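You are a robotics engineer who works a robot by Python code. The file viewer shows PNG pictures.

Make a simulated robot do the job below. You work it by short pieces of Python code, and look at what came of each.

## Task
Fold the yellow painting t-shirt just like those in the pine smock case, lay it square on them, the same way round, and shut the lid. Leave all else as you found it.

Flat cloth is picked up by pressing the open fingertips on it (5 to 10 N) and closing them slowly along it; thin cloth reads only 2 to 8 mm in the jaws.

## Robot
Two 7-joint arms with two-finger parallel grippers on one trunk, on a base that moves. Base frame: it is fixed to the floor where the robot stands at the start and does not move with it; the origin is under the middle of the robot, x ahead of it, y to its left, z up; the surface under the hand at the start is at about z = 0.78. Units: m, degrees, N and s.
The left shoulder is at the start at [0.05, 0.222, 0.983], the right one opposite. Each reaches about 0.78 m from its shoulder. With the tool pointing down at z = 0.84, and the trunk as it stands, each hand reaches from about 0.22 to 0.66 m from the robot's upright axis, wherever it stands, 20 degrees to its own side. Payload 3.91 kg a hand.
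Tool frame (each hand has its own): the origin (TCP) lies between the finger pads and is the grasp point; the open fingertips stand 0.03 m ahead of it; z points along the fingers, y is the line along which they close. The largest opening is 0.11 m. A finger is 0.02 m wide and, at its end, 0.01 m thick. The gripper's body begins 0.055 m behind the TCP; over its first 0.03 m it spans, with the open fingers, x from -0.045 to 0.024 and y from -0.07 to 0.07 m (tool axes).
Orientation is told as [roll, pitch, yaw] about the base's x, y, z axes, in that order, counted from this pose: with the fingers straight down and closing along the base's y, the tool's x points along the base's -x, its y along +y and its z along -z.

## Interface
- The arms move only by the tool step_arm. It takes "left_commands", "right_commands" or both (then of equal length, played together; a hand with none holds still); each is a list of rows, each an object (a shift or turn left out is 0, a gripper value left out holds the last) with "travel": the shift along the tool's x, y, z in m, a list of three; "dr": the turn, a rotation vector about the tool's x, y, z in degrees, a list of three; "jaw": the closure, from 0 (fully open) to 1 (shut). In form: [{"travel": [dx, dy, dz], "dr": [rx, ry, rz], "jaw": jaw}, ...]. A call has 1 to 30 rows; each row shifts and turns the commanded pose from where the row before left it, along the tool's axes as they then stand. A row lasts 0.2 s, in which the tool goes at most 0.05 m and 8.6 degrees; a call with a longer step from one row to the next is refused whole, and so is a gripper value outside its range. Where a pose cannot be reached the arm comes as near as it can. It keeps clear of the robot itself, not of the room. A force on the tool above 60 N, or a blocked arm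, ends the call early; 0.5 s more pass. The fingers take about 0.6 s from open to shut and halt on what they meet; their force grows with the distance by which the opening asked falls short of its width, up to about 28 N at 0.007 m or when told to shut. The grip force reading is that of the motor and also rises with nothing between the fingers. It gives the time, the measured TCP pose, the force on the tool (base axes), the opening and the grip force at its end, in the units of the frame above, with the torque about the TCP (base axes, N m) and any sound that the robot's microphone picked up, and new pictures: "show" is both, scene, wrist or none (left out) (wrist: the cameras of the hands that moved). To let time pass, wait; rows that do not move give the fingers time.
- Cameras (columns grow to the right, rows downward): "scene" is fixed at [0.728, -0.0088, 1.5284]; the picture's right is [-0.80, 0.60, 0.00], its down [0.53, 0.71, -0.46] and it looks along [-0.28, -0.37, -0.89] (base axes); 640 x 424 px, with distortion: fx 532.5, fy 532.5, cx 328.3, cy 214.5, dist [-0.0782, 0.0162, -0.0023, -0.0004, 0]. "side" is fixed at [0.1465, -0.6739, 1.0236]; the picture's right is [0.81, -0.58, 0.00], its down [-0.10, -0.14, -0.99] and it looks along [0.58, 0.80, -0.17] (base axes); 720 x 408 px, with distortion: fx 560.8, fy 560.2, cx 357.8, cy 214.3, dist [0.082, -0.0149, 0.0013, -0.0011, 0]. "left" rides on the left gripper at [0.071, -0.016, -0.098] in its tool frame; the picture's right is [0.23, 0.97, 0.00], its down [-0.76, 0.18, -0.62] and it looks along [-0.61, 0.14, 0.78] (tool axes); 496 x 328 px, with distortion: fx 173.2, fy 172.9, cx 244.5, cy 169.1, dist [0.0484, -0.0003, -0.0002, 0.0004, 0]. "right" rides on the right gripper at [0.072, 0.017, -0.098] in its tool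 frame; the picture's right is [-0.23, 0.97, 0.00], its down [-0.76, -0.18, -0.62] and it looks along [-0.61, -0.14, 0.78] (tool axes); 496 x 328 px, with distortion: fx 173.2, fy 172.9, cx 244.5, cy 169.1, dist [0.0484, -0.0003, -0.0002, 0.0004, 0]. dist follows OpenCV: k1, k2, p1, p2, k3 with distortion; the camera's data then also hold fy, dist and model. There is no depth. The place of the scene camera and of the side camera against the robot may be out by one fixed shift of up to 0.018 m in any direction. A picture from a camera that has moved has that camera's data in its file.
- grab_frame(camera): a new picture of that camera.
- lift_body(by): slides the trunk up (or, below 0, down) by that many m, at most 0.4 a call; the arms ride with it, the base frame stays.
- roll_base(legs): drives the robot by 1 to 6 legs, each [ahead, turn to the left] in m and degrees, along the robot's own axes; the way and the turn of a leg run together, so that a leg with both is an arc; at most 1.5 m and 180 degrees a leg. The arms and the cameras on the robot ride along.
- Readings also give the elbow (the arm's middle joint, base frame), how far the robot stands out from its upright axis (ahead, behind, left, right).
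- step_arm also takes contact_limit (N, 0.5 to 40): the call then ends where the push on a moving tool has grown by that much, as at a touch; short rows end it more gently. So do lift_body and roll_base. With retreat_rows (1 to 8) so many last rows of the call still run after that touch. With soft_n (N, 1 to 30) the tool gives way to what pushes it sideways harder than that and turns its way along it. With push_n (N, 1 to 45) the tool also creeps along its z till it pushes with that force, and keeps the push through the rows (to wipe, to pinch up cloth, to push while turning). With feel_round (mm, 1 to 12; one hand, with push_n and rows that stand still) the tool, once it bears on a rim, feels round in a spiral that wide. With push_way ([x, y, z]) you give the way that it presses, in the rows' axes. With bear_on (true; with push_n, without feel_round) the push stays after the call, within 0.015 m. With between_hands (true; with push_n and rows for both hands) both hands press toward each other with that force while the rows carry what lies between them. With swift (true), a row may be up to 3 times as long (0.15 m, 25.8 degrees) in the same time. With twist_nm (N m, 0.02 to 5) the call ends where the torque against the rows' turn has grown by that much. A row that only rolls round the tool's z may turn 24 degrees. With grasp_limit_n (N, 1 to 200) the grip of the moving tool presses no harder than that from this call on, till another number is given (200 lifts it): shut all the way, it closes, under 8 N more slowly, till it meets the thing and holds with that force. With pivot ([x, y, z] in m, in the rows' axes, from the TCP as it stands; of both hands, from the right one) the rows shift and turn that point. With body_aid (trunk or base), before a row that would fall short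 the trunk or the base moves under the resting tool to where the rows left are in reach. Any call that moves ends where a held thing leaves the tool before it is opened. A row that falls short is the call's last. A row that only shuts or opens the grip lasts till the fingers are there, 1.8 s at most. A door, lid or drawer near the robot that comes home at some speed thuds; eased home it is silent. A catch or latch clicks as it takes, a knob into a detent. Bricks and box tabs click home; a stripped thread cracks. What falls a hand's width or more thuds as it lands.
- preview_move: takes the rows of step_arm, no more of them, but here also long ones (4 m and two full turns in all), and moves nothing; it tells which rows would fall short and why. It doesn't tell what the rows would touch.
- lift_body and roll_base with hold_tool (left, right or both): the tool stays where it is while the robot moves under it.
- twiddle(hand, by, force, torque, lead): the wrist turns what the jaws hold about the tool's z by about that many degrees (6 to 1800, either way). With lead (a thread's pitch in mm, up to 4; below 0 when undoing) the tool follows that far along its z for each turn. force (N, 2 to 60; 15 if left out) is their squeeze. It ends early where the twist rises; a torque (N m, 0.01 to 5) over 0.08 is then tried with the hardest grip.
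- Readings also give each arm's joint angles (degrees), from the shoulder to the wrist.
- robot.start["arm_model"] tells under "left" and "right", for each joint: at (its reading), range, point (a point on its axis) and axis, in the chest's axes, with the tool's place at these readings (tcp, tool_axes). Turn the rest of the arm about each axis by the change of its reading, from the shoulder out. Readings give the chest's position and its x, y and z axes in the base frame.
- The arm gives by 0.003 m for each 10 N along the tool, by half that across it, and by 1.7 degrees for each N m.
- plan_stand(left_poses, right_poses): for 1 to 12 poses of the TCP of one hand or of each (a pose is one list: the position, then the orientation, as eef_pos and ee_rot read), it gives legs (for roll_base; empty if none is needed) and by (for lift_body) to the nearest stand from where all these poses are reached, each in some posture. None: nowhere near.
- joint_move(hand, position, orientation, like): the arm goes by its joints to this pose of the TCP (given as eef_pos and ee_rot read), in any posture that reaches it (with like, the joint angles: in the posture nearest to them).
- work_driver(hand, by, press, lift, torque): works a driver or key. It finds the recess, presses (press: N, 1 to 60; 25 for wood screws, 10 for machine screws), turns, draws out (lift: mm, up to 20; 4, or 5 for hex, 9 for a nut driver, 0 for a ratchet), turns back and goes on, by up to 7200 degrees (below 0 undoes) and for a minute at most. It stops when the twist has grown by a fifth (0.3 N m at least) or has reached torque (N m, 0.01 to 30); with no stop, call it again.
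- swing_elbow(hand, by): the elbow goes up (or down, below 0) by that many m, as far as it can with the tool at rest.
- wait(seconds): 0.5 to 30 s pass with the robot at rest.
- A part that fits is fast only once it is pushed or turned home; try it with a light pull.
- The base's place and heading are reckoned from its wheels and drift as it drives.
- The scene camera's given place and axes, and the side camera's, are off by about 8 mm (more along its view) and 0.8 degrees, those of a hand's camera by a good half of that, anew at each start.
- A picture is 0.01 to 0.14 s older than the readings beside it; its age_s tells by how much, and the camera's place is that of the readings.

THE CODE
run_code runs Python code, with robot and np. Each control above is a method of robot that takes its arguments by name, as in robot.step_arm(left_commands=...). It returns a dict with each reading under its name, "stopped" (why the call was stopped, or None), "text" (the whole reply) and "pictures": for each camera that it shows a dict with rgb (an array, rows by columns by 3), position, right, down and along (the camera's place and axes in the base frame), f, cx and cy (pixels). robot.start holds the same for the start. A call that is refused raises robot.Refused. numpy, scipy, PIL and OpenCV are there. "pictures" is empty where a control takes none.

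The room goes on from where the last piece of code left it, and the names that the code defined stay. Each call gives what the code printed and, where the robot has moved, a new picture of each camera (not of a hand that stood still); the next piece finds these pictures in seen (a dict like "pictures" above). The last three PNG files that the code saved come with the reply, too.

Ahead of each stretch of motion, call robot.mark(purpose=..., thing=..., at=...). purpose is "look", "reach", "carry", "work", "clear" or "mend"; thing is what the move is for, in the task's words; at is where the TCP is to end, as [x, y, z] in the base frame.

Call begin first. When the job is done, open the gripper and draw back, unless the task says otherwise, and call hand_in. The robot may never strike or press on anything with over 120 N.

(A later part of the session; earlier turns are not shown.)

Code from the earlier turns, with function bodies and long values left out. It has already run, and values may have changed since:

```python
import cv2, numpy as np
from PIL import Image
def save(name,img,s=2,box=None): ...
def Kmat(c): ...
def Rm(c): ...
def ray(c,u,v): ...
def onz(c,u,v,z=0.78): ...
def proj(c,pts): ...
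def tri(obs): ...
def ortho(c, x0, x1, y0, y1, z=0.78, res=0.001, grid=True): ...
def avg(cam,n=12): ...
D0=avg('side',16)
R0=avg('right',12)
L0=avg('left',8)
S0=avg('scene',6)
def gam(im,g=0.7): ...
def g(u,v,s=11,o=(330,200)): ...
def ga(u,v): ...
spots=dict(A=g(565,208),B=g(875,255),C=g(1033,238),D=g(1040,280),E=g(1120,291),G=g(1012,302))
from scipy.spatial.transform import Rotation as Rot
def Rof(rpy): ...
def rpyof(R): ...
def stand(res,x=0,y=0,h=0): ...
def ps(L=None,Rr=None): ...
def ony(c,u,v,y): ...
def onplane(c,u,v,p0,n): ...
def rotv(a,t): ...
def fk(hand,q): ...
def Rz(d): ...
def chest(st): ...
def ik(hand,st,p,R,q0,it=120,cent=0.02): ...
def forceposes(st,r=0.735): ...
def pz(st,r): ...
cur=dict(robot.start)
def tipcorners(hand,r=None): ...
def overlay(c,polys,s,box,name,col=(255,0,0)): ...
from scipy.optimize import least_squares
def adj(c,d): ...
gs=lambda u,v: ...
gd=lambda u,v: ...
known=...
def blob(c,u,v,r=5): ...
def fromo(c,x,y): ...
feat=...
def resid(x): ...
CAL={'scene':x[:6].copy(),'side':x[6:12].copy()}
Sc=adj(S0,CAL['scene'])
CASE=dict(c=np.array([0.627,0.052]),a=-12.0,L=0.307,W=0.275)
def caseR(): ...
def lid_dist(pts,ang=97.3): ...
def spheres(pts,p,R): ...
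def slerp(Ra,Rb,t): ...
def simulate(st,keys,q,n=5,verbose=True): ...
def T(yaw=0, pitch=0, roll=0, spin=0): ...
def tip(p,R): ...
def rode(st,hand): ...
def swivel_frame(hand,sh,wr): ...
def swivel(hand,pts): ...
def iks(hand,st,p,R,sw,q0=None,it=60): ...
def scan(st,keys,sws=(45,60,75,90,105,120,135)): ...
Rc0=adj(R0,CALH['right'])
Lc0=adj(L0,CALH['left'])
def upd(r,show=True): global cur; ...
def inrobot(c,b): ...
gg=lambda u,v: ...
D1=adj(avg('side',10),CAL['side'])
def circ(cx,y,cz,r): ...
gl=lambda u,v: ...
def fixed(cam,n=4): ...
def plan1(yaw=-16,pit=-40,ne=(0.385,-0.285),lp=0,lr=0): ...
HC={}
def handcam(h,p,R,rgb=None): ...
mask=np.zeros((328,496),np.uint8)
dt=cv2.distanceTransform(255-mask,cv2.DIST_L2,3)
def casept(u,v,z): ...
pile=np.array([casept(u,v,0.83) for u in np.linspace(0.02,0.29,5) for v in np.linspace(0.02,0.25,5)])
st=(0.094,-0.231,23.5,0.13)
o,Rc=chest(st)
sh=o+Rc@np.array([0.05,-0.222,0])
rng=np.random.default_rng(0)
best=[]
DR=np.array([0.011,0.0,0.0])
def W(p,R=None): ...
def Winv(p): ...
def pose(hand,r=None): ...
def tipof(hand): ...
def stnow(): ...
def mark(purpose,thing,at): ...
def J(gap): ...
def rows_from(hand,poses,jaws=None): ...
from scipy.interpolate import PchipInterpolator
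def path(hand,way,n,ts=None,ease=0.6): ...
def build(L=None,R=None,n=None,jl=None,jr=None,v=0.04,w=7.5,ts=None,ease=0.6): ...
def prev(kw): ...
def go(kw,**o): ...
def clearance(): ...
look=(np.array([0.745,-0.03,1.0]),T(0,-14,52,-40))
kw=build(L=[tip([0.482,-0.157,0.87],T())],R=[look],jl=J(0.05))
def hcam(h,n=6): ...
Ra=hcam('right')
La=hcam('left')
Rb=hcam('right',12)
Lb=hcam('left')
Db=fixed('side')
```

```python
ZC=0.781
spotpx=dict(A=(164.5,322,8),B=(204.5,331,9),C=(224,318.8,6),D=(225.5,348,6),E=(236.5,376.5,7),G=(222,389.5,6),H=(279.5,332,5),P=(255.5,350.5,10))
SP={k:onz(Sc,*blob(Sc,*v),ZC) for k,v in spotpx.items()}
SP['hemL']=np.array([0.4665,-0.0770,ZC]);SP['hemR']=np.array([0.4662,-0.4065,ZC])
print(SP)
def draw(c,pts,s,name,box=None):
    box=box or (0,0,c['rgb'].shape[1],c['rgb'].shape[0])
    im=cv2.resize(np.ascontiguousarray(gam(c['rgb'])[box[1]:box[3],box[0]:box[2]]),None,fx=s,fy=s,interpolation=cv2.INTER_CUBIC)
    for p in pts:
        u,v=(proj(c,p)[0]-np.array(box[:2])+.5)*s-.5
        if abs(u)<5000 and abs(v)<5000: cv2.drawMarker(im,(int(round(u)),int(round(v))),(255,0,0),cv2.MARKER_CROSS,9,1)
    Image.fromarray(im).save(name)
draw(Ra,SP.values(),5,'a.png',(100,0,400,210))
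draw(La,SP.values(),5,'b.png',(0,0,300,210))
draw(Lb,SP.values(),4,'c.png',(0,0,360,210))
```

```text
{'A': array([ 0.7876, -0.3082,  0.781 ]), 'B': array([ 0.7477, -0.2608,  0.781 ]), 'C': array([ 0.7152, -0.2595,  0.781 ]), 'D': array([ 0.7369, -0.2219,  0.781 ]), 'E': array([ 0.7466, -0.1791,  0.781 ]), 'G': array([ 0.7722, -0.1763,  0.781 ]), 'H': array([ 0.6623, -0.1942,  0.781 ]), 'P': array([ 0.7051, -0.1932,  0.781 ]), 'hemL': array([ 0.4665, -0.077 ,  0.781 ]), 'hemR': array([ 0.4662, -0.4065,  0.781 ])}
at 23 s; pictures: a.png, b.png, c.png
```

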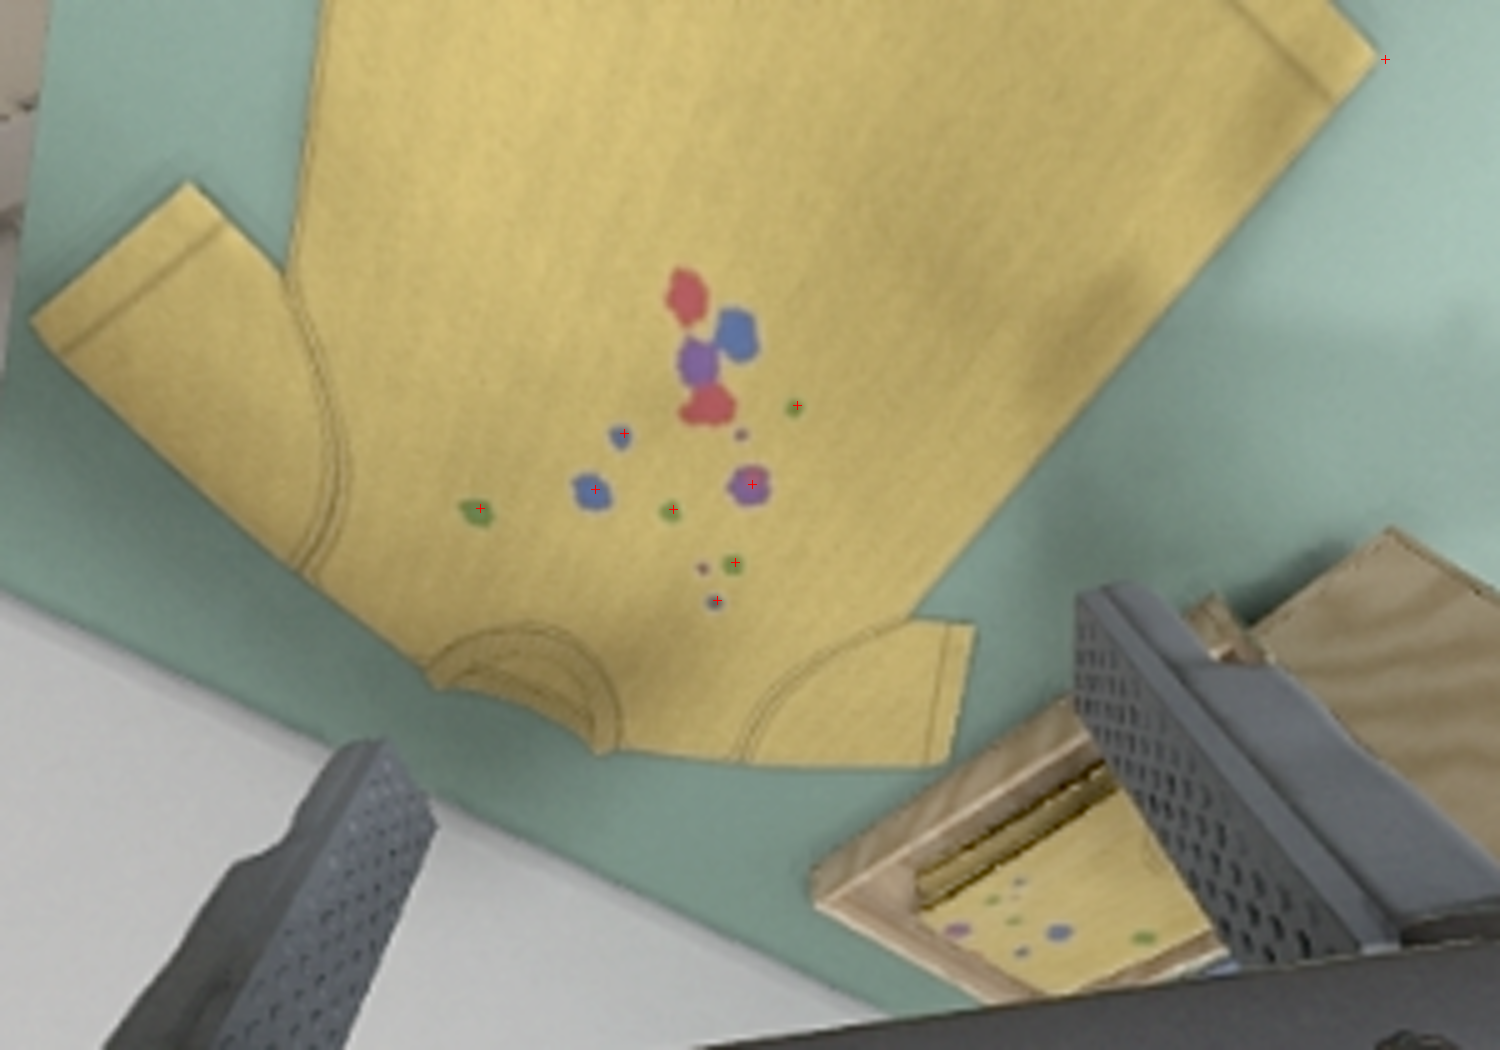

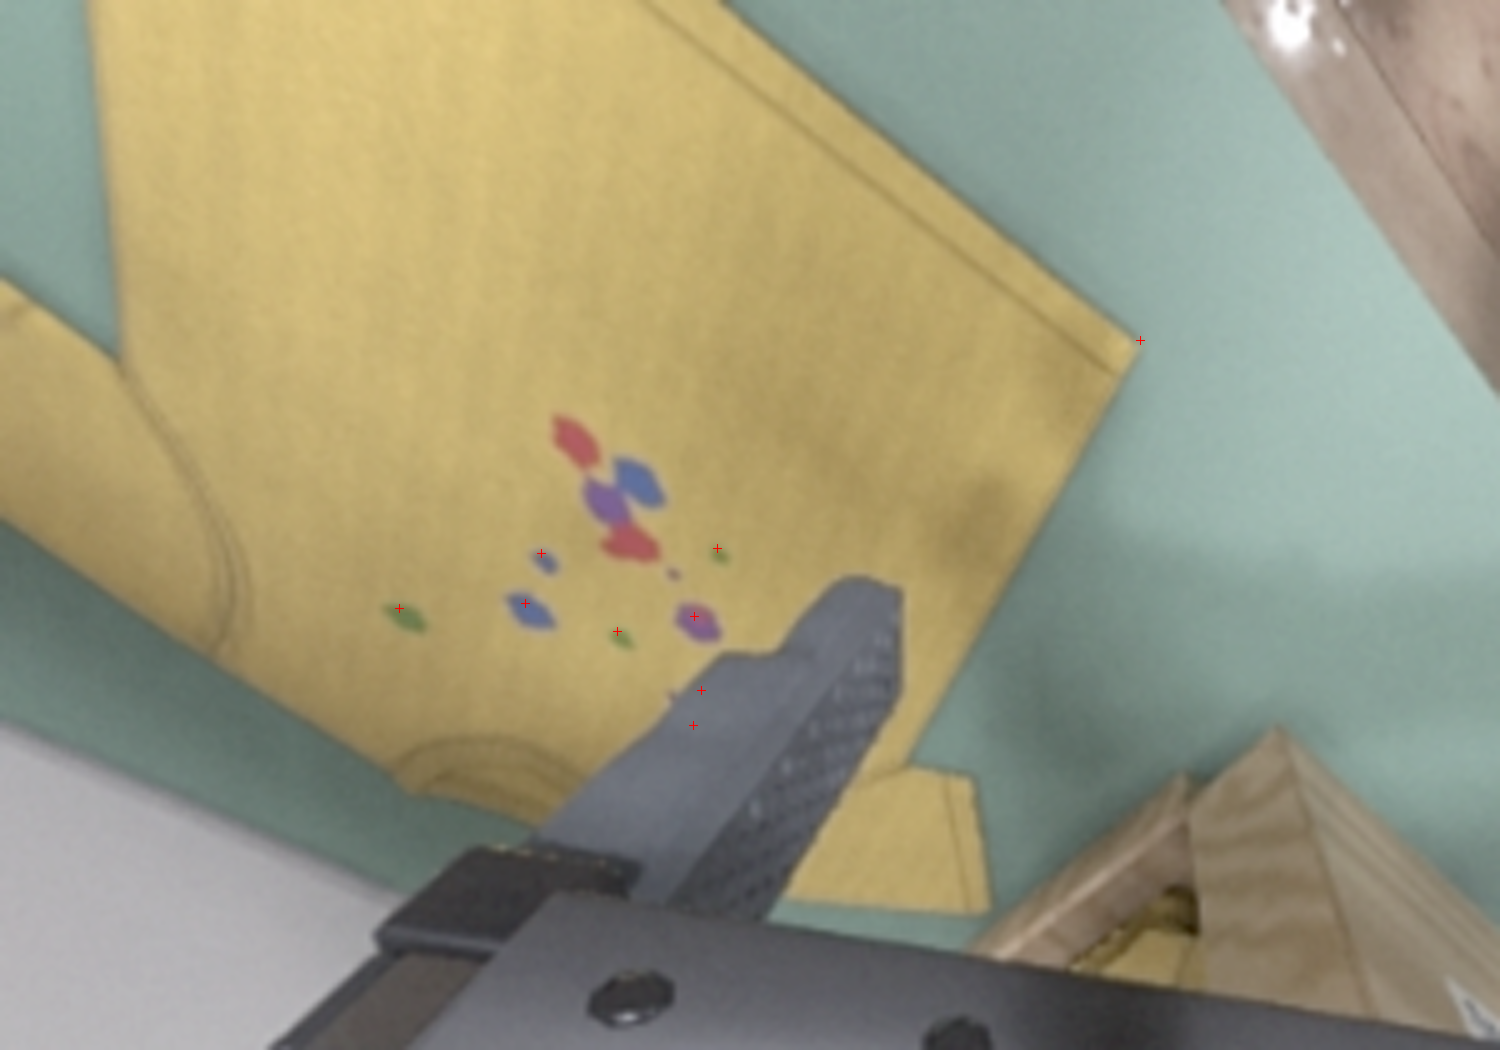

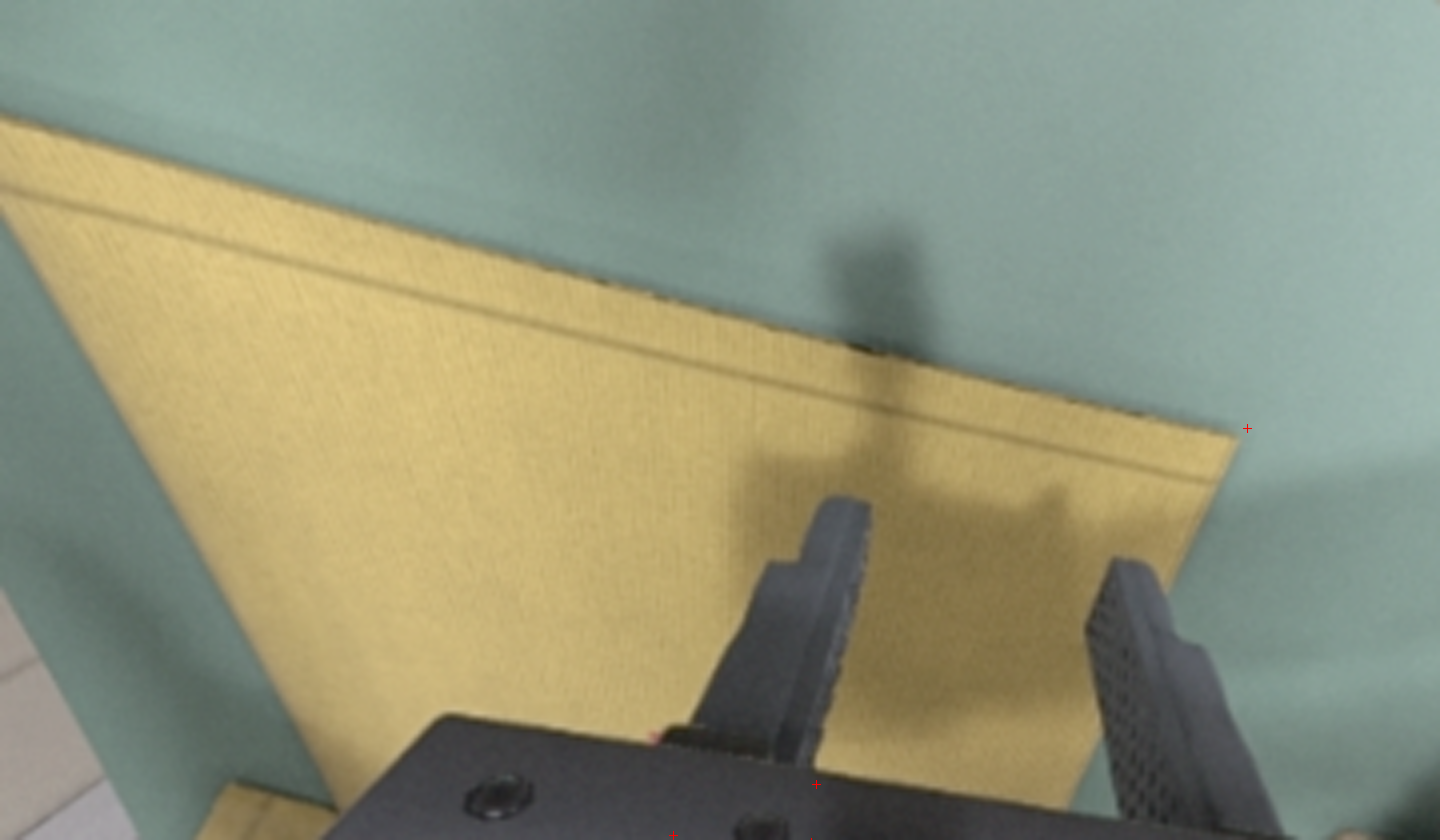

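```python
DR[:]=[0.009,0.001,0]
def recam(c): 
    o=handcam(c['hand'],*W(*c['raw']),c['rgb']);o.update(rgbf=c['rgbf'],raw=c['raw'],hand=c['hand']);return o
Ra=recam(Ra);Rb=recam(Rb)
g3=lambda u,v:g(u,v,3,(0,0)); g5=lambda u,v:g(u,v,5,(100,0))
pb=dict(A=g3(774,197),B=g3(787,290),C=g3(817,319),D=g3(782,342),E=g3(760,377),G=g3(731,358),P=g3(803,398))
pa=dict(A=g5(1144,938),B=g5(1059,933),C=g5(1021,952),D=g5(1014,920),E=g5(993,901),G=g5(1019,882),P=g5(957,930))
pd=dict(A=spots['A'],B=spots['B'],C=spots['C'],D=spots['D'],E=spots['E'],G=spots['G'])
PS={}
for k in pb:
    ob=[(Rb,*blob(Rb,*pb[k],4)),(Ra,*pa[k])]+([(D1,*pd[k])] if k in pd else [])
    PS[k],e=tri(ob);print(k,PS[k],np.round(e,4))
cz=lambda p:p[0]+1j*p[1]
q=np.array([cz(PS[k]) for k in PS]);t=np.array([cz(SP[k]) for k in PS])
a=np.sum((q-q.mean())*np.conj(t-t.mean()))/np.sum(abs(t-t.mean())**2);print(abs(a),np.degrees(np.angle(a)));a/=abs(a)
tomat=lambda p:(cz(p)-q.mean())/a+t.mean()
zp=np.mean([PS[k][2] for k in PS])
for n,uv in dict(farL=(860,258),farR=(795,443),shL=(668,46),shR=(549,270),midL=(775,155),midR=(660,352),farmid=(835,352),collarL=(612,60),collarR=(535,190)).items():
    p=onz(Rb,*g3(*uv),zp-0.002);m=tomat(p);print(n,p,'material x %.3f off %.3f'%(m.real,m.imag+0.242))
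for n,uv in dict(nearR=(314,222),farR=(808,545),farL=(903,266)).items(): print(n,onz(Rb,*g3(*uv),0.82))
print(tri([(Rb,*g3(808,545)),(D1,*ga(1460,527)),(Ra,*g5(812,900))]),tri([(Rb,*g3(903,266)),(D1,*g(995,143))]),tri([(Rb,*g3(312,222)),(D1,*gl(718,1150))]))
save('a.png',gam(Rb['rgbf']),9,(150,5,305,165))
save('b.png',gam(Db['rgbf']),11,(330,200,480,260))
```

```text
A [0.8373 0.2322 0.8235] [0.0078 0.0041 0.0045]
B [0.8712 0.1834 0.8169] [0.0072 0.004  0.0045]
C [0.905  0.1782 0.8166] [0.0075 0.0042 0.0048]
D [0.8769 0.1443 0.8168] [0.0068 0.0044 0.0041]
E [0.8621 0.108  0.8222] [0.0061 0.0031 0.0042]
G [0.8358 0.1072 0.8236] [0.0066 0.0034 0.0046]
P [0.9285 0.137  0.7914] [0.002 0.002]
0.9581025992214418 177.9507577491071
farL [0.9356 0.2643 0.8138] material x 0.687 off -0.097
farR [0.9088 0.0859 0.8138] material x 0.707 off 0.082
shL [0.7402 0.2865 0.8138] material x 0.883 off -0.112
shR [0.7155 0.1079 0.8138] material x 0.901 off 0.067
midL [0.8332 0.2831 0.8138] material x 0.790 off -0.112
midR [0.7882 0.0976 0.8138] material x 0.828 off 0.075
farmid [0.9295 0.173  0.8138] material x 0.689 off -0.006
collarL [0.7128 0.2477 0.8138] material x 0.909 off -0.072
collarR [0.6972 0.145  0.8138] material x 0.921 off 0.031
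nearR [0.6278 0.0678 0.82  ]
farR [0.9355 0.0148 0.82  ]
farL [0.9817 0.2834 0.82  ]
(array([0.9487, 0.0119, 0.8074]), [0.0062368551062461424, 0.00540117334480152, 0.006189721621758862]) (array([0.9951, 0.2902, 0.8115]), [0.0053993159252865445, 0.005399315925286122]) (array([0.6306, 0.0642, 0.8202]), [0.004135767618745194, 0.004135767618745424])
at 23 s; pictures: a.png, b.png
```

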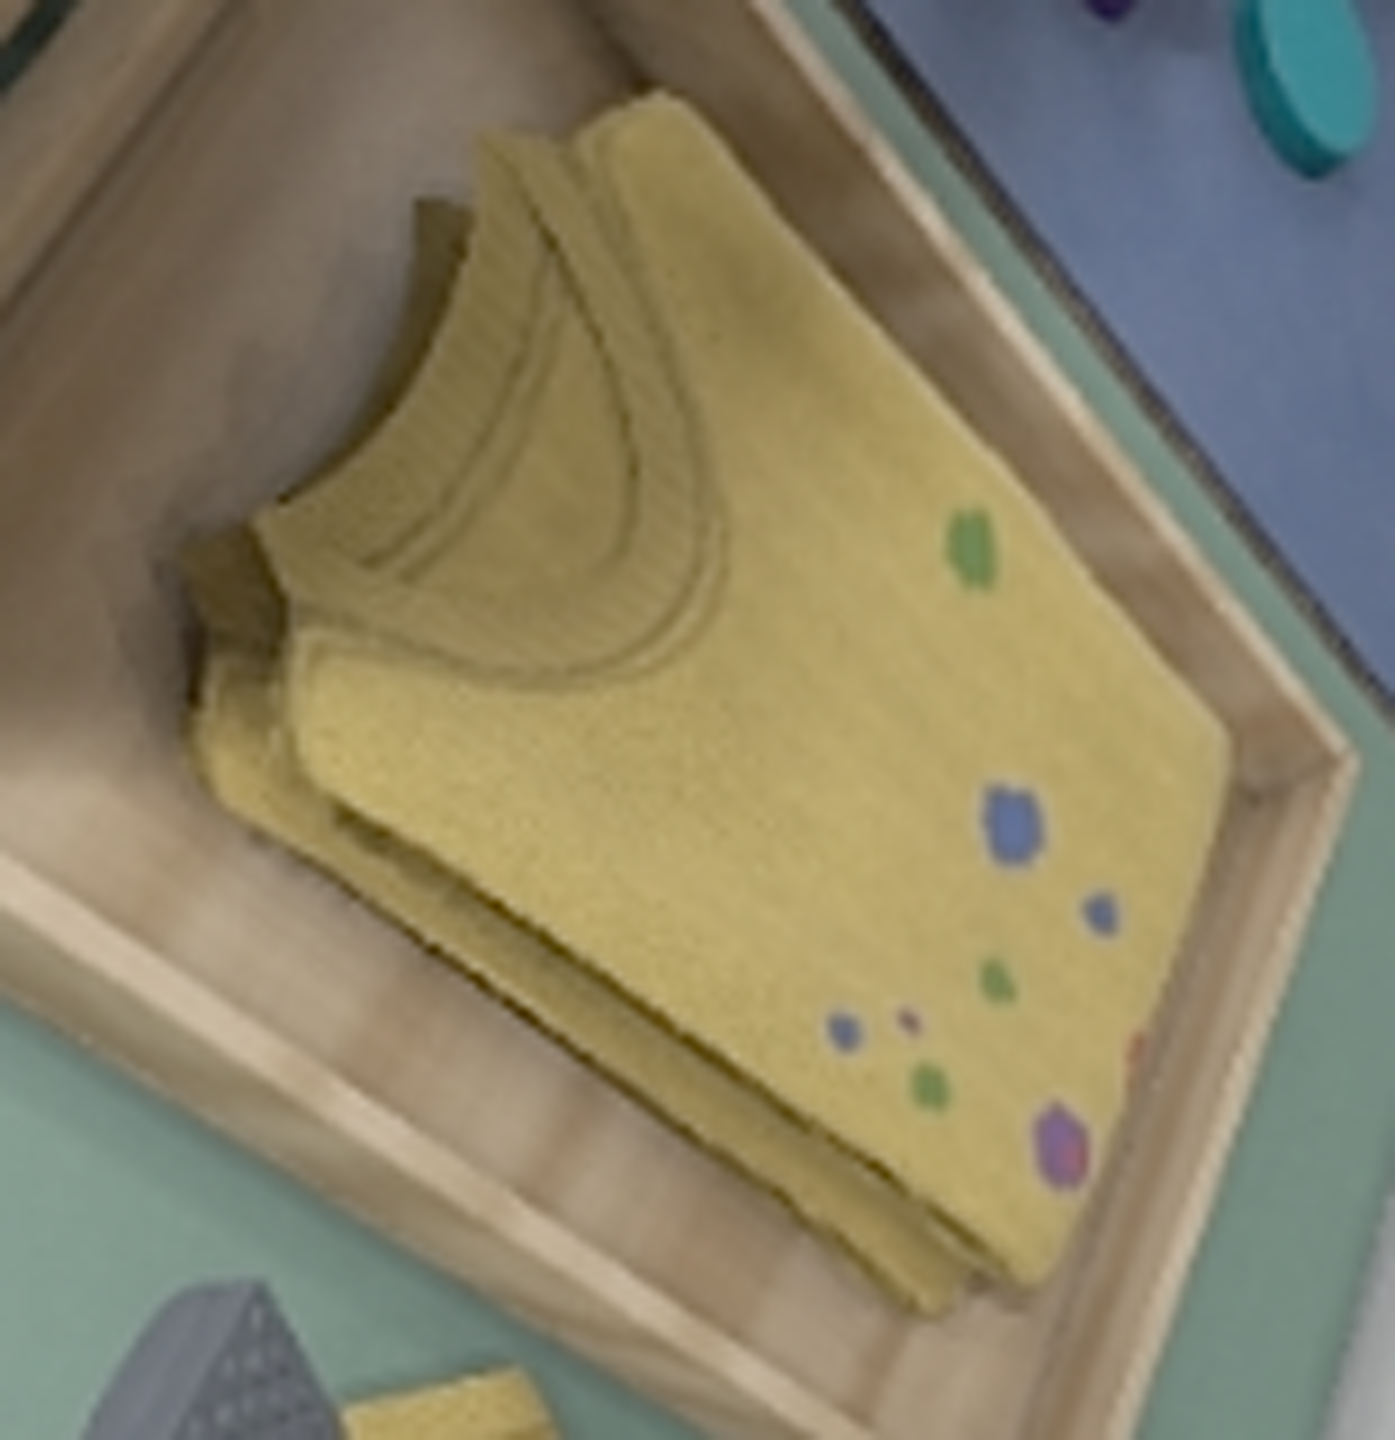

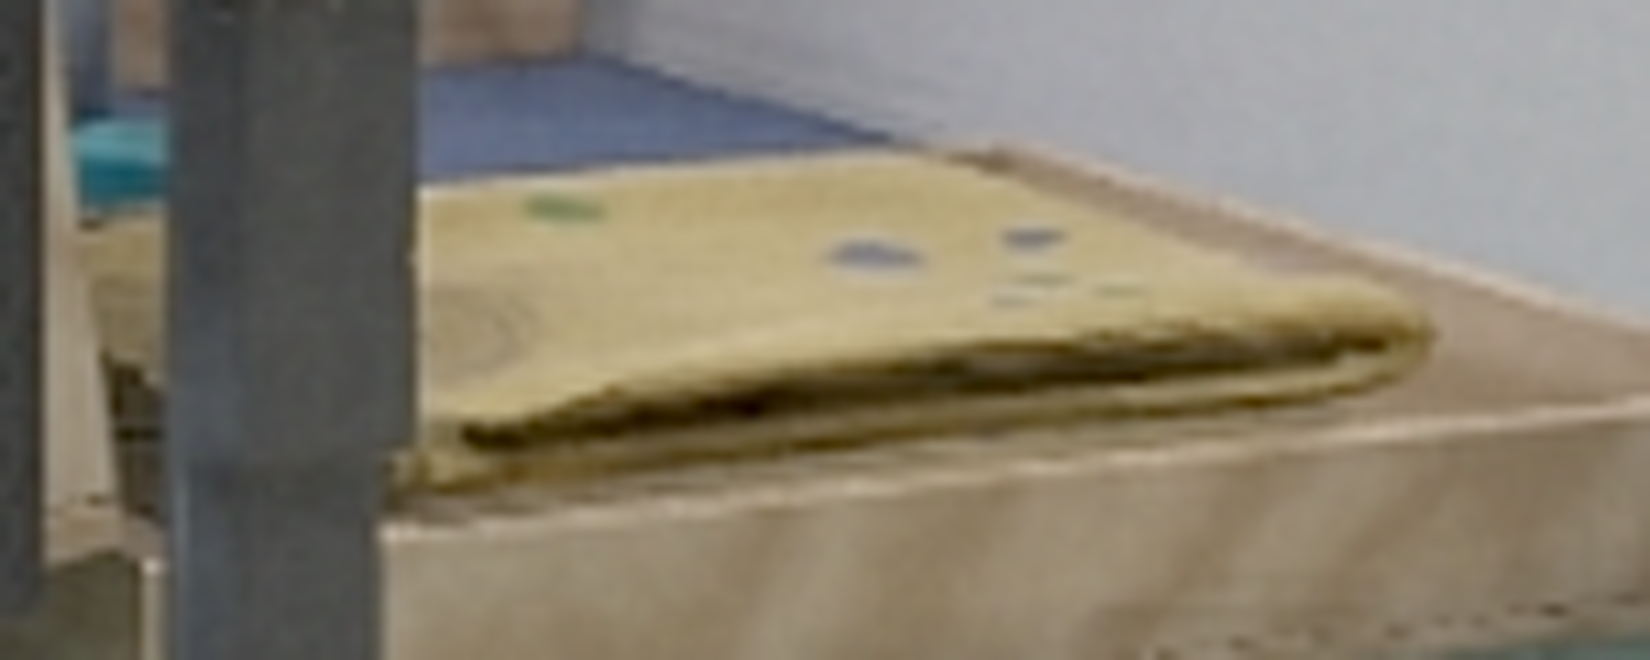

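```python
OBS={k:dict(v) for k,v in feat.items()}
def add(n,k,uv): OBS.setdefault(n,{})[k]=tuple(uv)
for k,v in spotpx.items(): add(k,'S',blob(Sc,*v))
for k in 'ABCDEGHP': add(k,'Ra',blob(Ra,*proj(Ra,SP[k])[0],5 if k in 'ABP' else 4))
g5b=lambda u,v:g(u,v,5,(0,0))
for k,uv in dict(A=(405,617),B=(530,611),C=(545,561),D=(621,637),H=(719,554),P=(698,622)).items(): add(k,'La',g5b(*uv))
add('hemL','Ra',g5(1378,57));add('hemL','La',g5b(1141,348));add('hemL','Lb',g(1241,436,4,(0,0)))
add('A','Rb',g3(146,863))
add('tipL','Ra',g5(948,766));add('tipL','La',g5b(990,912));add('tipL','Rb',g3(628,472));add('tipL','D',ga(1140,667))
add('tipR','Ra',g5(28,320));add('tipR','S',(93,233))
add('lowR','Ra',g5(189,181));add('lowR','S',(162.5,227))
flat=set(OBS)
for k in pb:
    add('p'+k,'Rb',blob(Rb,*pb[k],4));add('p'+k,'Ra',pa[k])
    if k in pd: add('p'+k,'D',pd[k])
add('cFR','Rb',g3(808,545));add('cFR','D',ga(1460,527));add('cFR','Ra',g5(812,900))
add('cFL','Rb',g3(903,266));add('cFL','D',g(995,143))
add('cNR','Rb',g3(312,222));add('cNR','D',gl(718,1150))
add('lidBT','S',(599,379.5));add('lidBT','D',gl(340,137))
add('lidBB','D',gl(510,1197));add('lidBB','Ra',g5(1392,528));add('lidBB','La',g5b(1279,728));add('lidBB','R',g3(1408,430))
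raw={'R':('right',pose('right',robot.start),0),'L':('left',pose('left',robot.start),0),'Ra':('right',Ra['raw'],1),'Rb':('right',Rb['raw'],1),'La':('left',La['raw'],1),'Lb':('left',Lb['raw'],1)}
HC0={}
for h,c in (('right',R0),('left',L0)):
    p0,Rr0=pose(h,robot.start);HC0[h]={k:Rr0.T@np.array(c[k]) for k in ('right','down','along')};HC0[h]['position']=Rr0.T@(np.array(c['position'])-p0)
names=list(OBS);bb=np.r_[cur['robot x, y, heading'][:2],0]
def mkcams(x):
    C={'S':adj(S0,x[:6]),'D':adj(D0,x[6:12])};H={'right':adj(HC0['right'],x[12:18]),'left':adj(HC0['left'],x[18:24])}
    for k,(h,(p,R),d) in raw.items():
        if d: Q=Rz(x[26]);p=Q@(p-bb)+bb+np.r_[x[24:26],0];R=Q@R
        c={a:R0[a] for a in ('f','fy','cx','cy','dist')};c['position']=p+R@H[h]['position']
        for a in ('right','down','along'): c[a]=R@H[h][a]
        C[k]=c
    return C,H
x0=np.r_[CAL['scene'],CAL['side'],np.zeros(12),0.009,0.001,0,0.781]
C,_=mkcams(x0);x0=np.r_[x0,np.concatenate([tri([(C[k],*uv) for k,uv in OBS[n].items()])[0] for n in names])]
def resid(x,rep=False):
    C,_=mkcams(x);r=[]
    for k,p,uv in known: r+=list((proj(C[k],p)[0]-uv)/0.9)
    for j,n in enumerate(names):
        p=x[28+3*j:31+3*j]
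        for k,uv in OBS[n].items():
            e=proj(C[k],p)[0]-uv;r+=list(e/0.5)
            if rep and np.abs(e).max()>1: print(n,k,e)
        if n in flat: r.append((p[2]-x[27]+(0.003 if n=='corner' else 0))/0.001)
    ix=lambda n:x[30+3*names.index(n)]
    r+=[(ix('cFR')-ix('cNR'))/0.001,(ix('cFL')-ix('cNR'))/0.001]
    for i,(a,b) in enumerate(((.012,.012),(.012,.012),(.003,.006),(.003,.006))): r+=list(x[6*i:6*i+3]/a)+list(x[6*i+3:6*i+6]/b)
    return np.array(r)
sol=least_squares(resid,x0,loss='soft_l1');x=sol.x;resid(x,True)
print(np.sqrt(np.mean(sol.fun**2)));print(x[:24].reshape(4,6),x[24:28])
PT={n:x[28+3*j:31+3*j] for j,n in enumerate(names)}
for n in names: print(n,PT[n])
```

```text
hemL R [-1.0529 -0.4327]
A Rb [86.9903 78.0147]
tipL Rb [-0.7368 -1.6072]
tipL D [ 1.4708 -0.2477]
cFR Ra [0.2218 1.1123]
15.100016303318721
[[-0.0016  0.0203  0.0113  0.0021 -0.0084 -0.0064]
 [-0.001   0.0131 -0.0005 -0.0008 -0.0075  0.0031]
 [-0.0022  0.0047  0.0027  0.0112 -0.0077 -0.0044]
 [-0.0028 -0.0006 -0.0059  0.0105 -0.0037 -0.0042]] [ 0.0094  0.0021 -0.3557  0.7849]
hemL [ 0.4699 -0.0757  0.7826]
hemR [ 0.4721 -0.4029  0.7855]
A [ 0.7914 -0.3051  0.785 ]
B [ 0.7513 -0.2579  0.7851]
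G [ 0.7753 -0.1734  0.7853]
H [ 0.6653 -0.1915  0.7852]
red [ 0.6511 -0.2561  0.7848]
blue [ 0.6523 -0.23    0.7849]
corner [ 0.3178 -0.4257  0.7815]
C [ 0.7188 -0.2568  0.7851]
D [ 0.7402 -0.2192  0.7849]
E [ 0.7498 -0.1764  0.7851]
P [ 0.7082 -0.1906  0.7848]
tipL [0.8066 0.0216 0.7845]
tipR [ 0.8111 -0.5016  0.7845]
lowR [ 0.7168 -0.4427  0.7849]
pA [0.8398 0.2277 0.8288]
pB [0.8715 0.1768 0.8245]
pC [0.9036 0.1702 0.8255]
pD [0.8764 0.1376 0.8254]
pE [0.8617 0.1016 0.8307]
pG [0.8366 0.1018 0.8313]
pP [0.9043 0.1066 0.8285]
cFR [0.9446 0.0054 0.8208]
cFL [0.9868 0.2723 0.8218]
cNR [0.6345 0.0613 0.8217]
lidBT [0.5201 0.0823 1.1251]
lidBB [0.5653 0.0742 0.8135]
at 23 s; pictures: none, as the robot has not moved
```

```python
OBS['H']['Rb']=OBS['A'].pop('Rb')
sol=least_squares(resid,x,loss='soft_l1');x=sol.x;resid(x,True)
print(np.sqrt(np.mean(sol.fun**2)));print(x[:24].reshape(4,6),x[24:28])
PT={n:x[28+3*j:31+3*j].copy() for j,n in enumerate(names)}
CAL={'scene':x[:6].copy(),'side':x[6:12].copy()};DR[:]=x[24:27];_,HC=mkcams(x);ZC=x[27];TZ=ZC-0.004
Sc=adj(S0,CAL['scene']);D1c=adj({**D0,'rgb':D1['rgb']},CAL['side']);Ra=recam(Ra);Rb=recam(Rb);Lb=recam(Lb)
for n in ('hemL','hemR','tipL','tipR','lowR','corner','cNR','cFR','cFL','lidBT','lidBB','pA','pB','pG','pP'): print(n,PT[n])
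ks='ABCDEGP';q=np.array([cz(PT['p'+k]) for k in ks]);t=np.array([cz(PT[k]) for k in ks])
a=np.sum((q-q.mean())*np.conj(t-t.mean()))/np.sum(abs(t-t.mean())**2);print(abs(a),np.degrees(np.angle(a)),np.abs(q-q.mean()-a*(t-t.mean())))
def o2(c,x0,x1,y0,y1,z,res,name): Image.fromarray(ortho({**c,'rgb':gam(c['rgb'],0.8)},x0,x1,y0,y1,z=z,res=res)).save(name)
o2(Rb,0.6,1.02,-0.05,0.37,0.829,0.0004,'a.png')
o2(Ra,0.42,0.98,-0.54,0.06,ZC,0.0006,'b.png')
o2(Sc,0.42,0.98,-0.54,0.06,ZC,0.0006,'c.png')
```

```text
tipL D [ 1.5161 -0.2727]
cFR Rb [0.0061 1.3559]
cFR Ra [0.2624 1.1771]
0.6091001224908145
[[-0.0014  0.0184  0.0107  0.0034 -0.0079 -0.0086]
 [-0.0016  0.0129 -0.0002 -0.0004 -0.006   0.0021]
 [-0.0021 -0.0004  0.0045  0.0002 -0.0073 -0.0055]
 [-0.0024 -0.0013 -0.006   0.0089 -0.0036 -0.0041]] [ 0.0092  0.0031 -0.5059  0.7845]
hemL [ 0.4697 -0.0759  0.7824]
hemR [ 0.471  -0.4032  0.7849]
tipL [0.8062 0.0204 0.7841]
tipR [ 0.8095 -0.5014  0.7842]
lowR [ 0.7156 -0.4426  0.7847]
corner [ 0.3175 -0.4255  0.7814]
cNR [0.635  0.0616 0.821 ]
cFR [0.9432 0.0036 0.8203]
cFL [0.9888 0.2731 0.821 ]
lidBT [0.5203 0.0813 1.125 ]
lidBB [0.5658 0.0745 0.8134]
pA [0.8405 0.2276 0.8282]
pB [0.8718 0.1763 0.8239]
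pG [0.8361 0.1008 0.8308]
pP [0.9057 0.1074 0.8256]
0.960035013852442 171.3120063038641 [0.0006 0.0007 0.0015 0.0017 0.0016 0.0013 0.0026]
at 23 s; pictures: a.png, b.png, c.png
```

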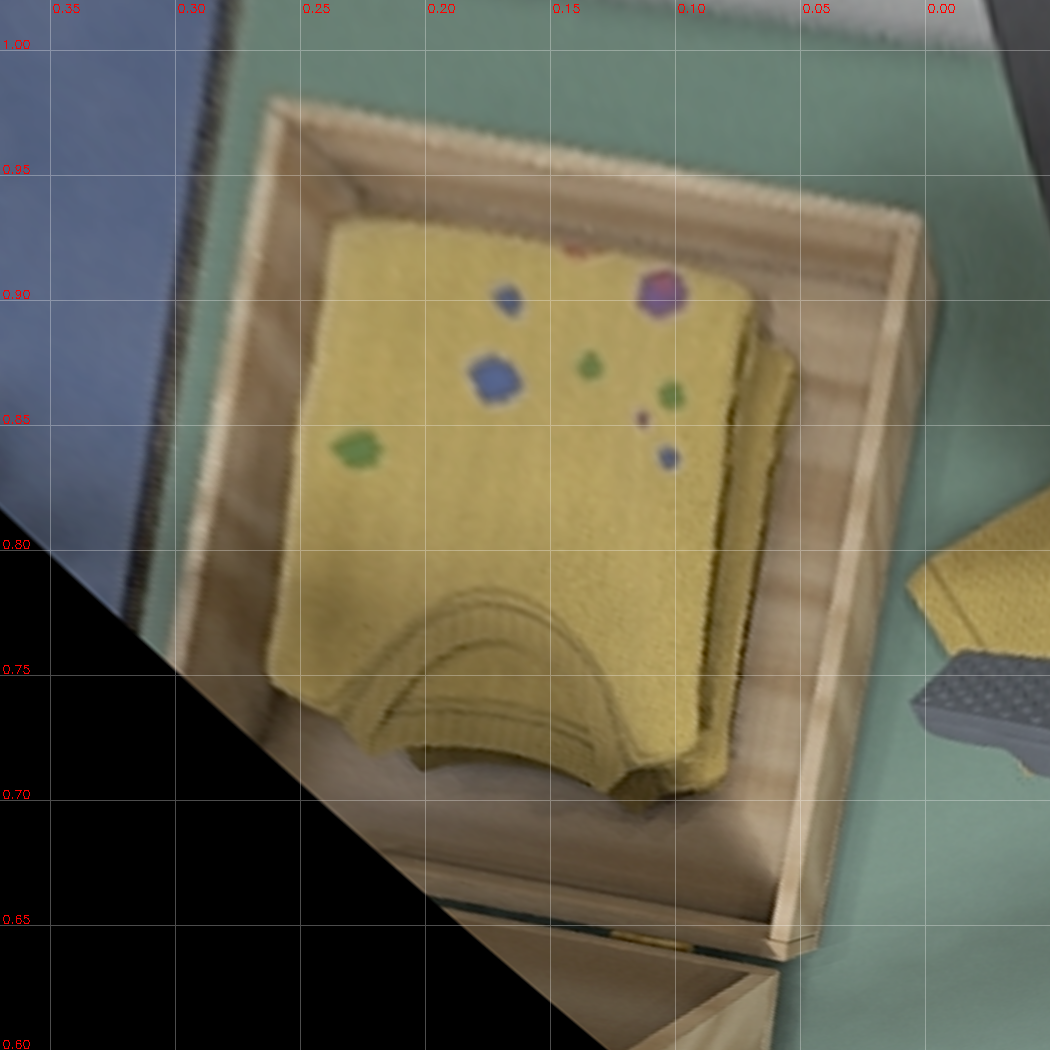

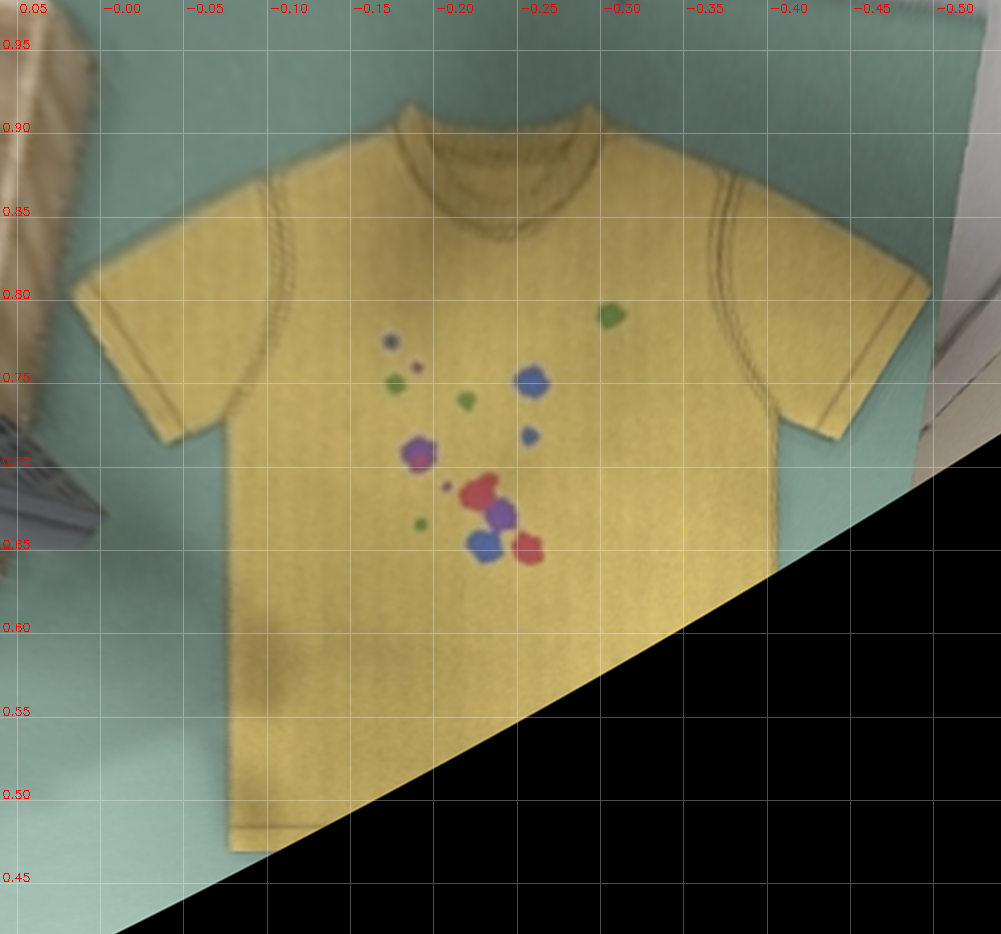

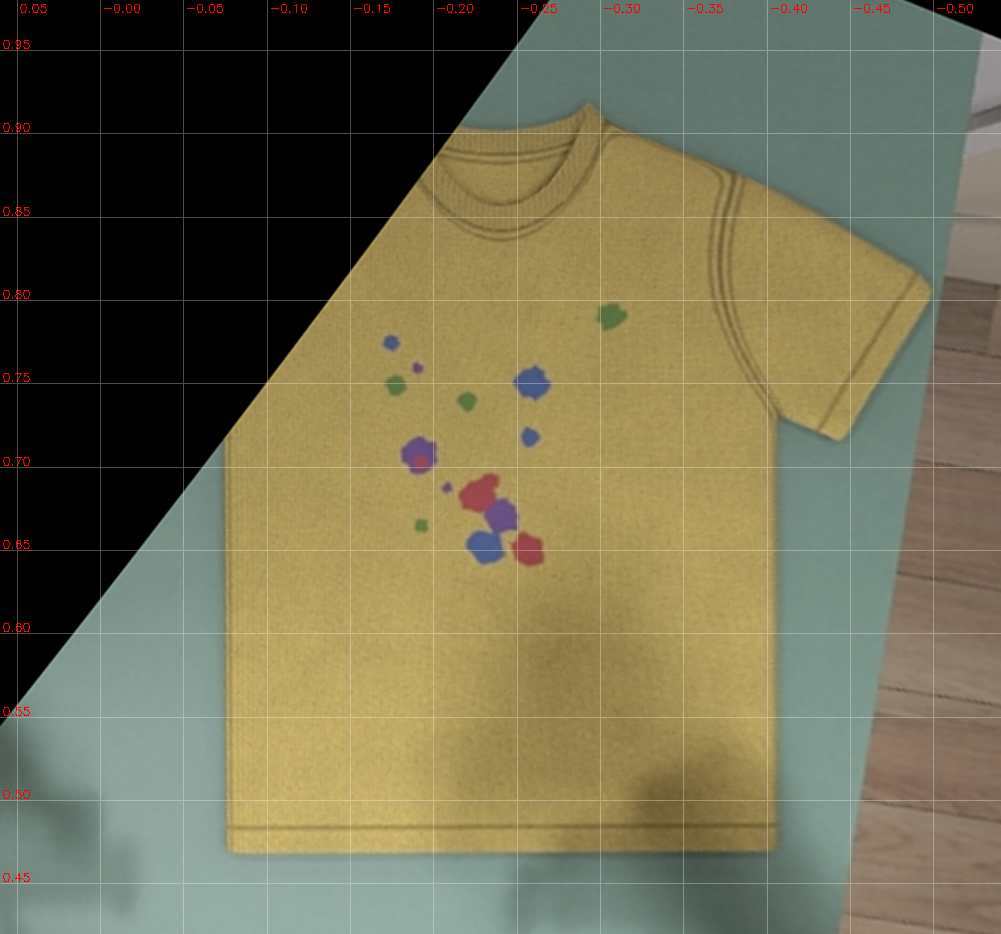

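```python
CASE.update(c=np.array([0.635,0.0616]),a=-10.3,L=0.313,W=0.274)
YL=-0.152
def lowtip(p,R):  # pose whose lowest fingertip edge is at p
    s=-np.sign(R[2,0]) if abs(R[2,0])>0.05 else 0
    return tip(np.array(p,float)-s*0.01*R[:,0],R)
RF=T(4,-44)
pl=lambda z:tip([0.487,YL,z],T()); pr=lambda z:lowtip([0.866,YL,z],RF)
kw=build(L=[pl(ZC+0.04),pl(ZC+0.008)],R=[(pr(ZC+0.075)[0]+[-0.02,0.015,0],RF),pr(ZC+0.012)],jr=J(0.05),ts=[0.75,1])
prev(kw)
prev({'right_commands':kw['right_commands']+rows_from('right',[pr(ZC+0.012),pr(ZC-0.008)])[1:]})
print(iks('right',stnow(),*pr(ZC-0.004),85)[:3])
```

```text
20 rows: every row is in reach
21 rows: every row is in reach
(array([  74.6487,    7.5799,  -96.1822,   24.0951, -126.8244,   41.2743,
       -122.2042]), np.float64(5.171551548650461e-05), np.float64(22.095070532968606))
at 23 s; pictures: scene, side
```

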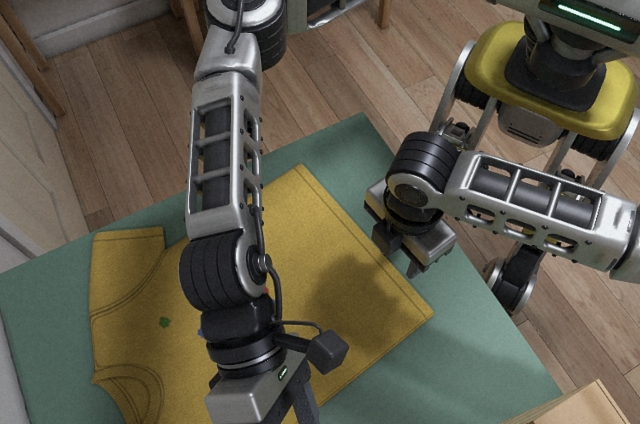

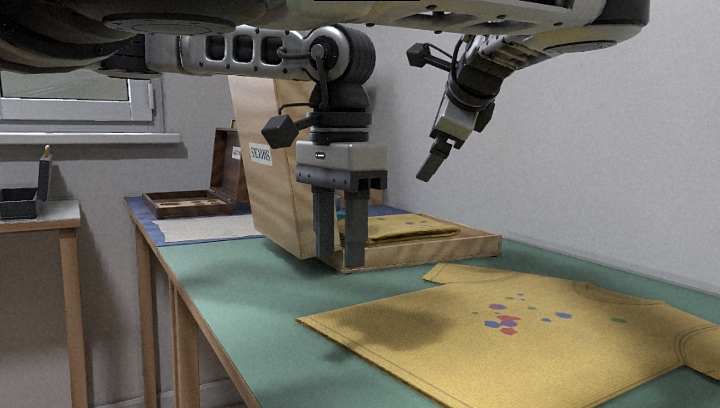

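```python
def layplan(yaw=-15,ne=(0.395,-0.285),D=0.384,H=0.345,rr=(30,12),lr=0):
    ax=Rz(yaw)[:,0];ay=Rz(yaw)[:,1];ne=np.r_[ne,ZC+0.008];fe=ne+D*ax;fh=fe+0.35*ay+[0,0,H]
    nh=ne+0.28*ay+[0,0,H];nh=fh+(nh-fh)/np.linalg.norm(nh-fh)*D;yh=np.degrees(np.arctan2(*(fh-nh)[1::-1]))
    print('fe',fe,'fh',fh,'nh',nh,yh)
    nm=ne+0.26*ay+[0,0,0.245];fm=fe+0.26*ay+[0,0,0.245]
    return [('pinch',dict(left=pl(ZC),right=pr(ZC))),
    ('hang',dict(left=tip(nh,T(yh)),right=tip(fh,T(yh,-44,rr[0],5)))),
    ('mid',dict(left=tip(nm,T(yaw)),right=tip(fm,T(yaw,-44,rr[0],5)))),
    ('end',dict(left=tip(ne,T(yaw,0,lr)),right=tip(fe+[0,0,0.006],T(yaw,-44,rr[1],5))))]
k=layplan();scan(stnow(),k)
qn={h:cur[h+'_joint angles'] for h in ('left','right')}
simulate(stnow(),k,qn);
kk={h+'_commands':rows_from(h,[K[h] for n,K in k]) for h in ('left','right')};prev(kk);
```

```text
fe [ 0.7659 -0.3844  0.7925] fh [ 0.8565 -0.0463  1.1375] nh [ 0.4738 -0.0151  1.1375] -4.668895155660314
pinch   | L  10/12  15/11  19/11  22/12  22/13  16/14   8/15 d0.470 | R  11/19  23/19  23/19  23/19  20/19   9/19  -2/19 d0.580
hang    | L  14/10  17/10  10/10   1/10  -7/10 -16/10 -25/10 d0.487 | R  16/14  16/14  16/14  16/14  16/14  16/14  16/14 d0.585
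mid     | L  13/ 6  20/ 6  22/ 6  11/ 6   0/ 6 -10/ 6 -20/ 6 d0.435 | R  10/17  25/17  41/17  35/17  25/17  15/17   4/17 d0.508
end     | L  -7/19  -2/16   1/14   4/15   5/16   5/19   4/22 d0.453 | R  -5/37  13/37  13/37  10/37   6/37   1/37  -3/37 d0.418
pinch   err 0.000 lid 0.120 arms 0.044 mar  22 L [  83   -1 -102   81  -95   77 -119] [0.34 0.08 1.07] R [  81    6 -124   26 -104   36 -117] [ 0.5  -0.32  1.05]
hang    err 0.000 lid 0.077 arms 0.078 mar   3 L [ 116   16  -80   76  -68  112 -141] [0.27 0.15 1.24] R [ 109   -1 -106   19  -87   54 -122] [ 0.48 -0.28  1.2 ]
mid     err 0.000 lid 0.064 arms 0.114 mar   5 L [ 106   20  -83   92  -74  102 -143] [0.28 0.18 1.19] R [ 114   23 -122   68 -108   50  -77] [ 0.5  -0.41  1.22]
end     err 0.000 lid 0.110 arms 0.119 mar   4 L [  84  -19 -104   87  -95   77 -110] [ 0.35 -0.01  1.08] R [ 104   53 -143   97 -148   45  -59] [ 0.49 -0.56  1.14]
4 rows: every row is in reach
at 23 s; pictures: scene, side
```

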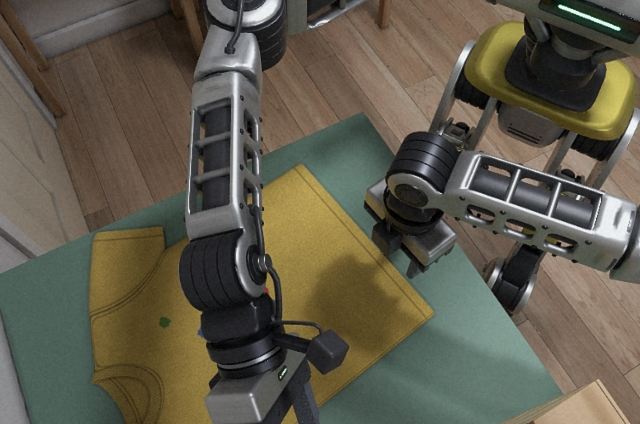

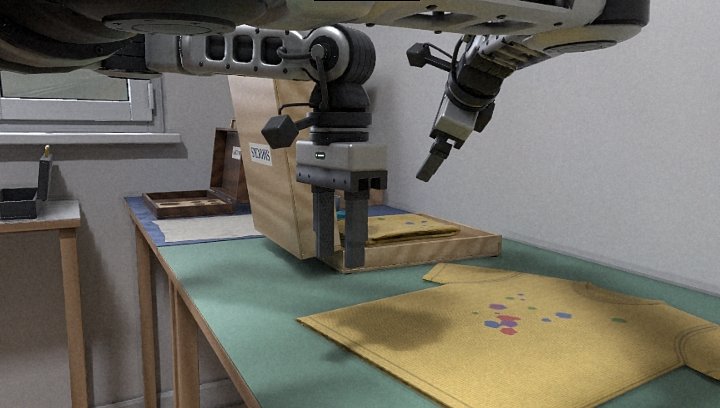

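```python
mark('reach','yellow painting t-shirt',pr(ZC)[0])
go(kw);clearance()
Db=fixed('side',3);polys=list(tipcorners('left'))+list(tipcorners('right'))
overlay(Db,polys,4,(280,200,640,380),'a.png')
```

```text
t 27.6 stopped None base [0.0864, -0.2329, 23.1] chest [0.0835, -0.2323, 1.1116] out [0.77, 0.29, 0.29, 0.32]
  left [0.477, -0.1519, 0.8224] [-0.1, -0.2, 0.2] F [0.1, -1.1, 0.6] gap 0.0498 gf 0.1 el [0.323, 0.085, 1.075] q [84, -1, -102, 82, -95, 78, -118]
  right [0.8421, -0.15, 0.8258] [-0.1, -44.1, 4.7] F [-1.9, 0.5, -0.4] gap 0.0498 gf 0.0 el [0.497, -0.326, 1.064] q [83, 8, -122, 30, -106, 38, -116]
  > left joints allow a turn about the tool's z of: [50.0, -290.0]
  > right joints allow a turn about the tool's z of: [290.0, -50.0]
  > stops so far: 1
  left tip [ 0.4871 -0.1523  0.7924] swivel 85 lid 0.119
  right tip [ 0.8729 -0.1521  0.8043] swivel 59 lid 0.199
  arms 0.051
at 28 s; pictures: scene, right, left, side, a.png
```

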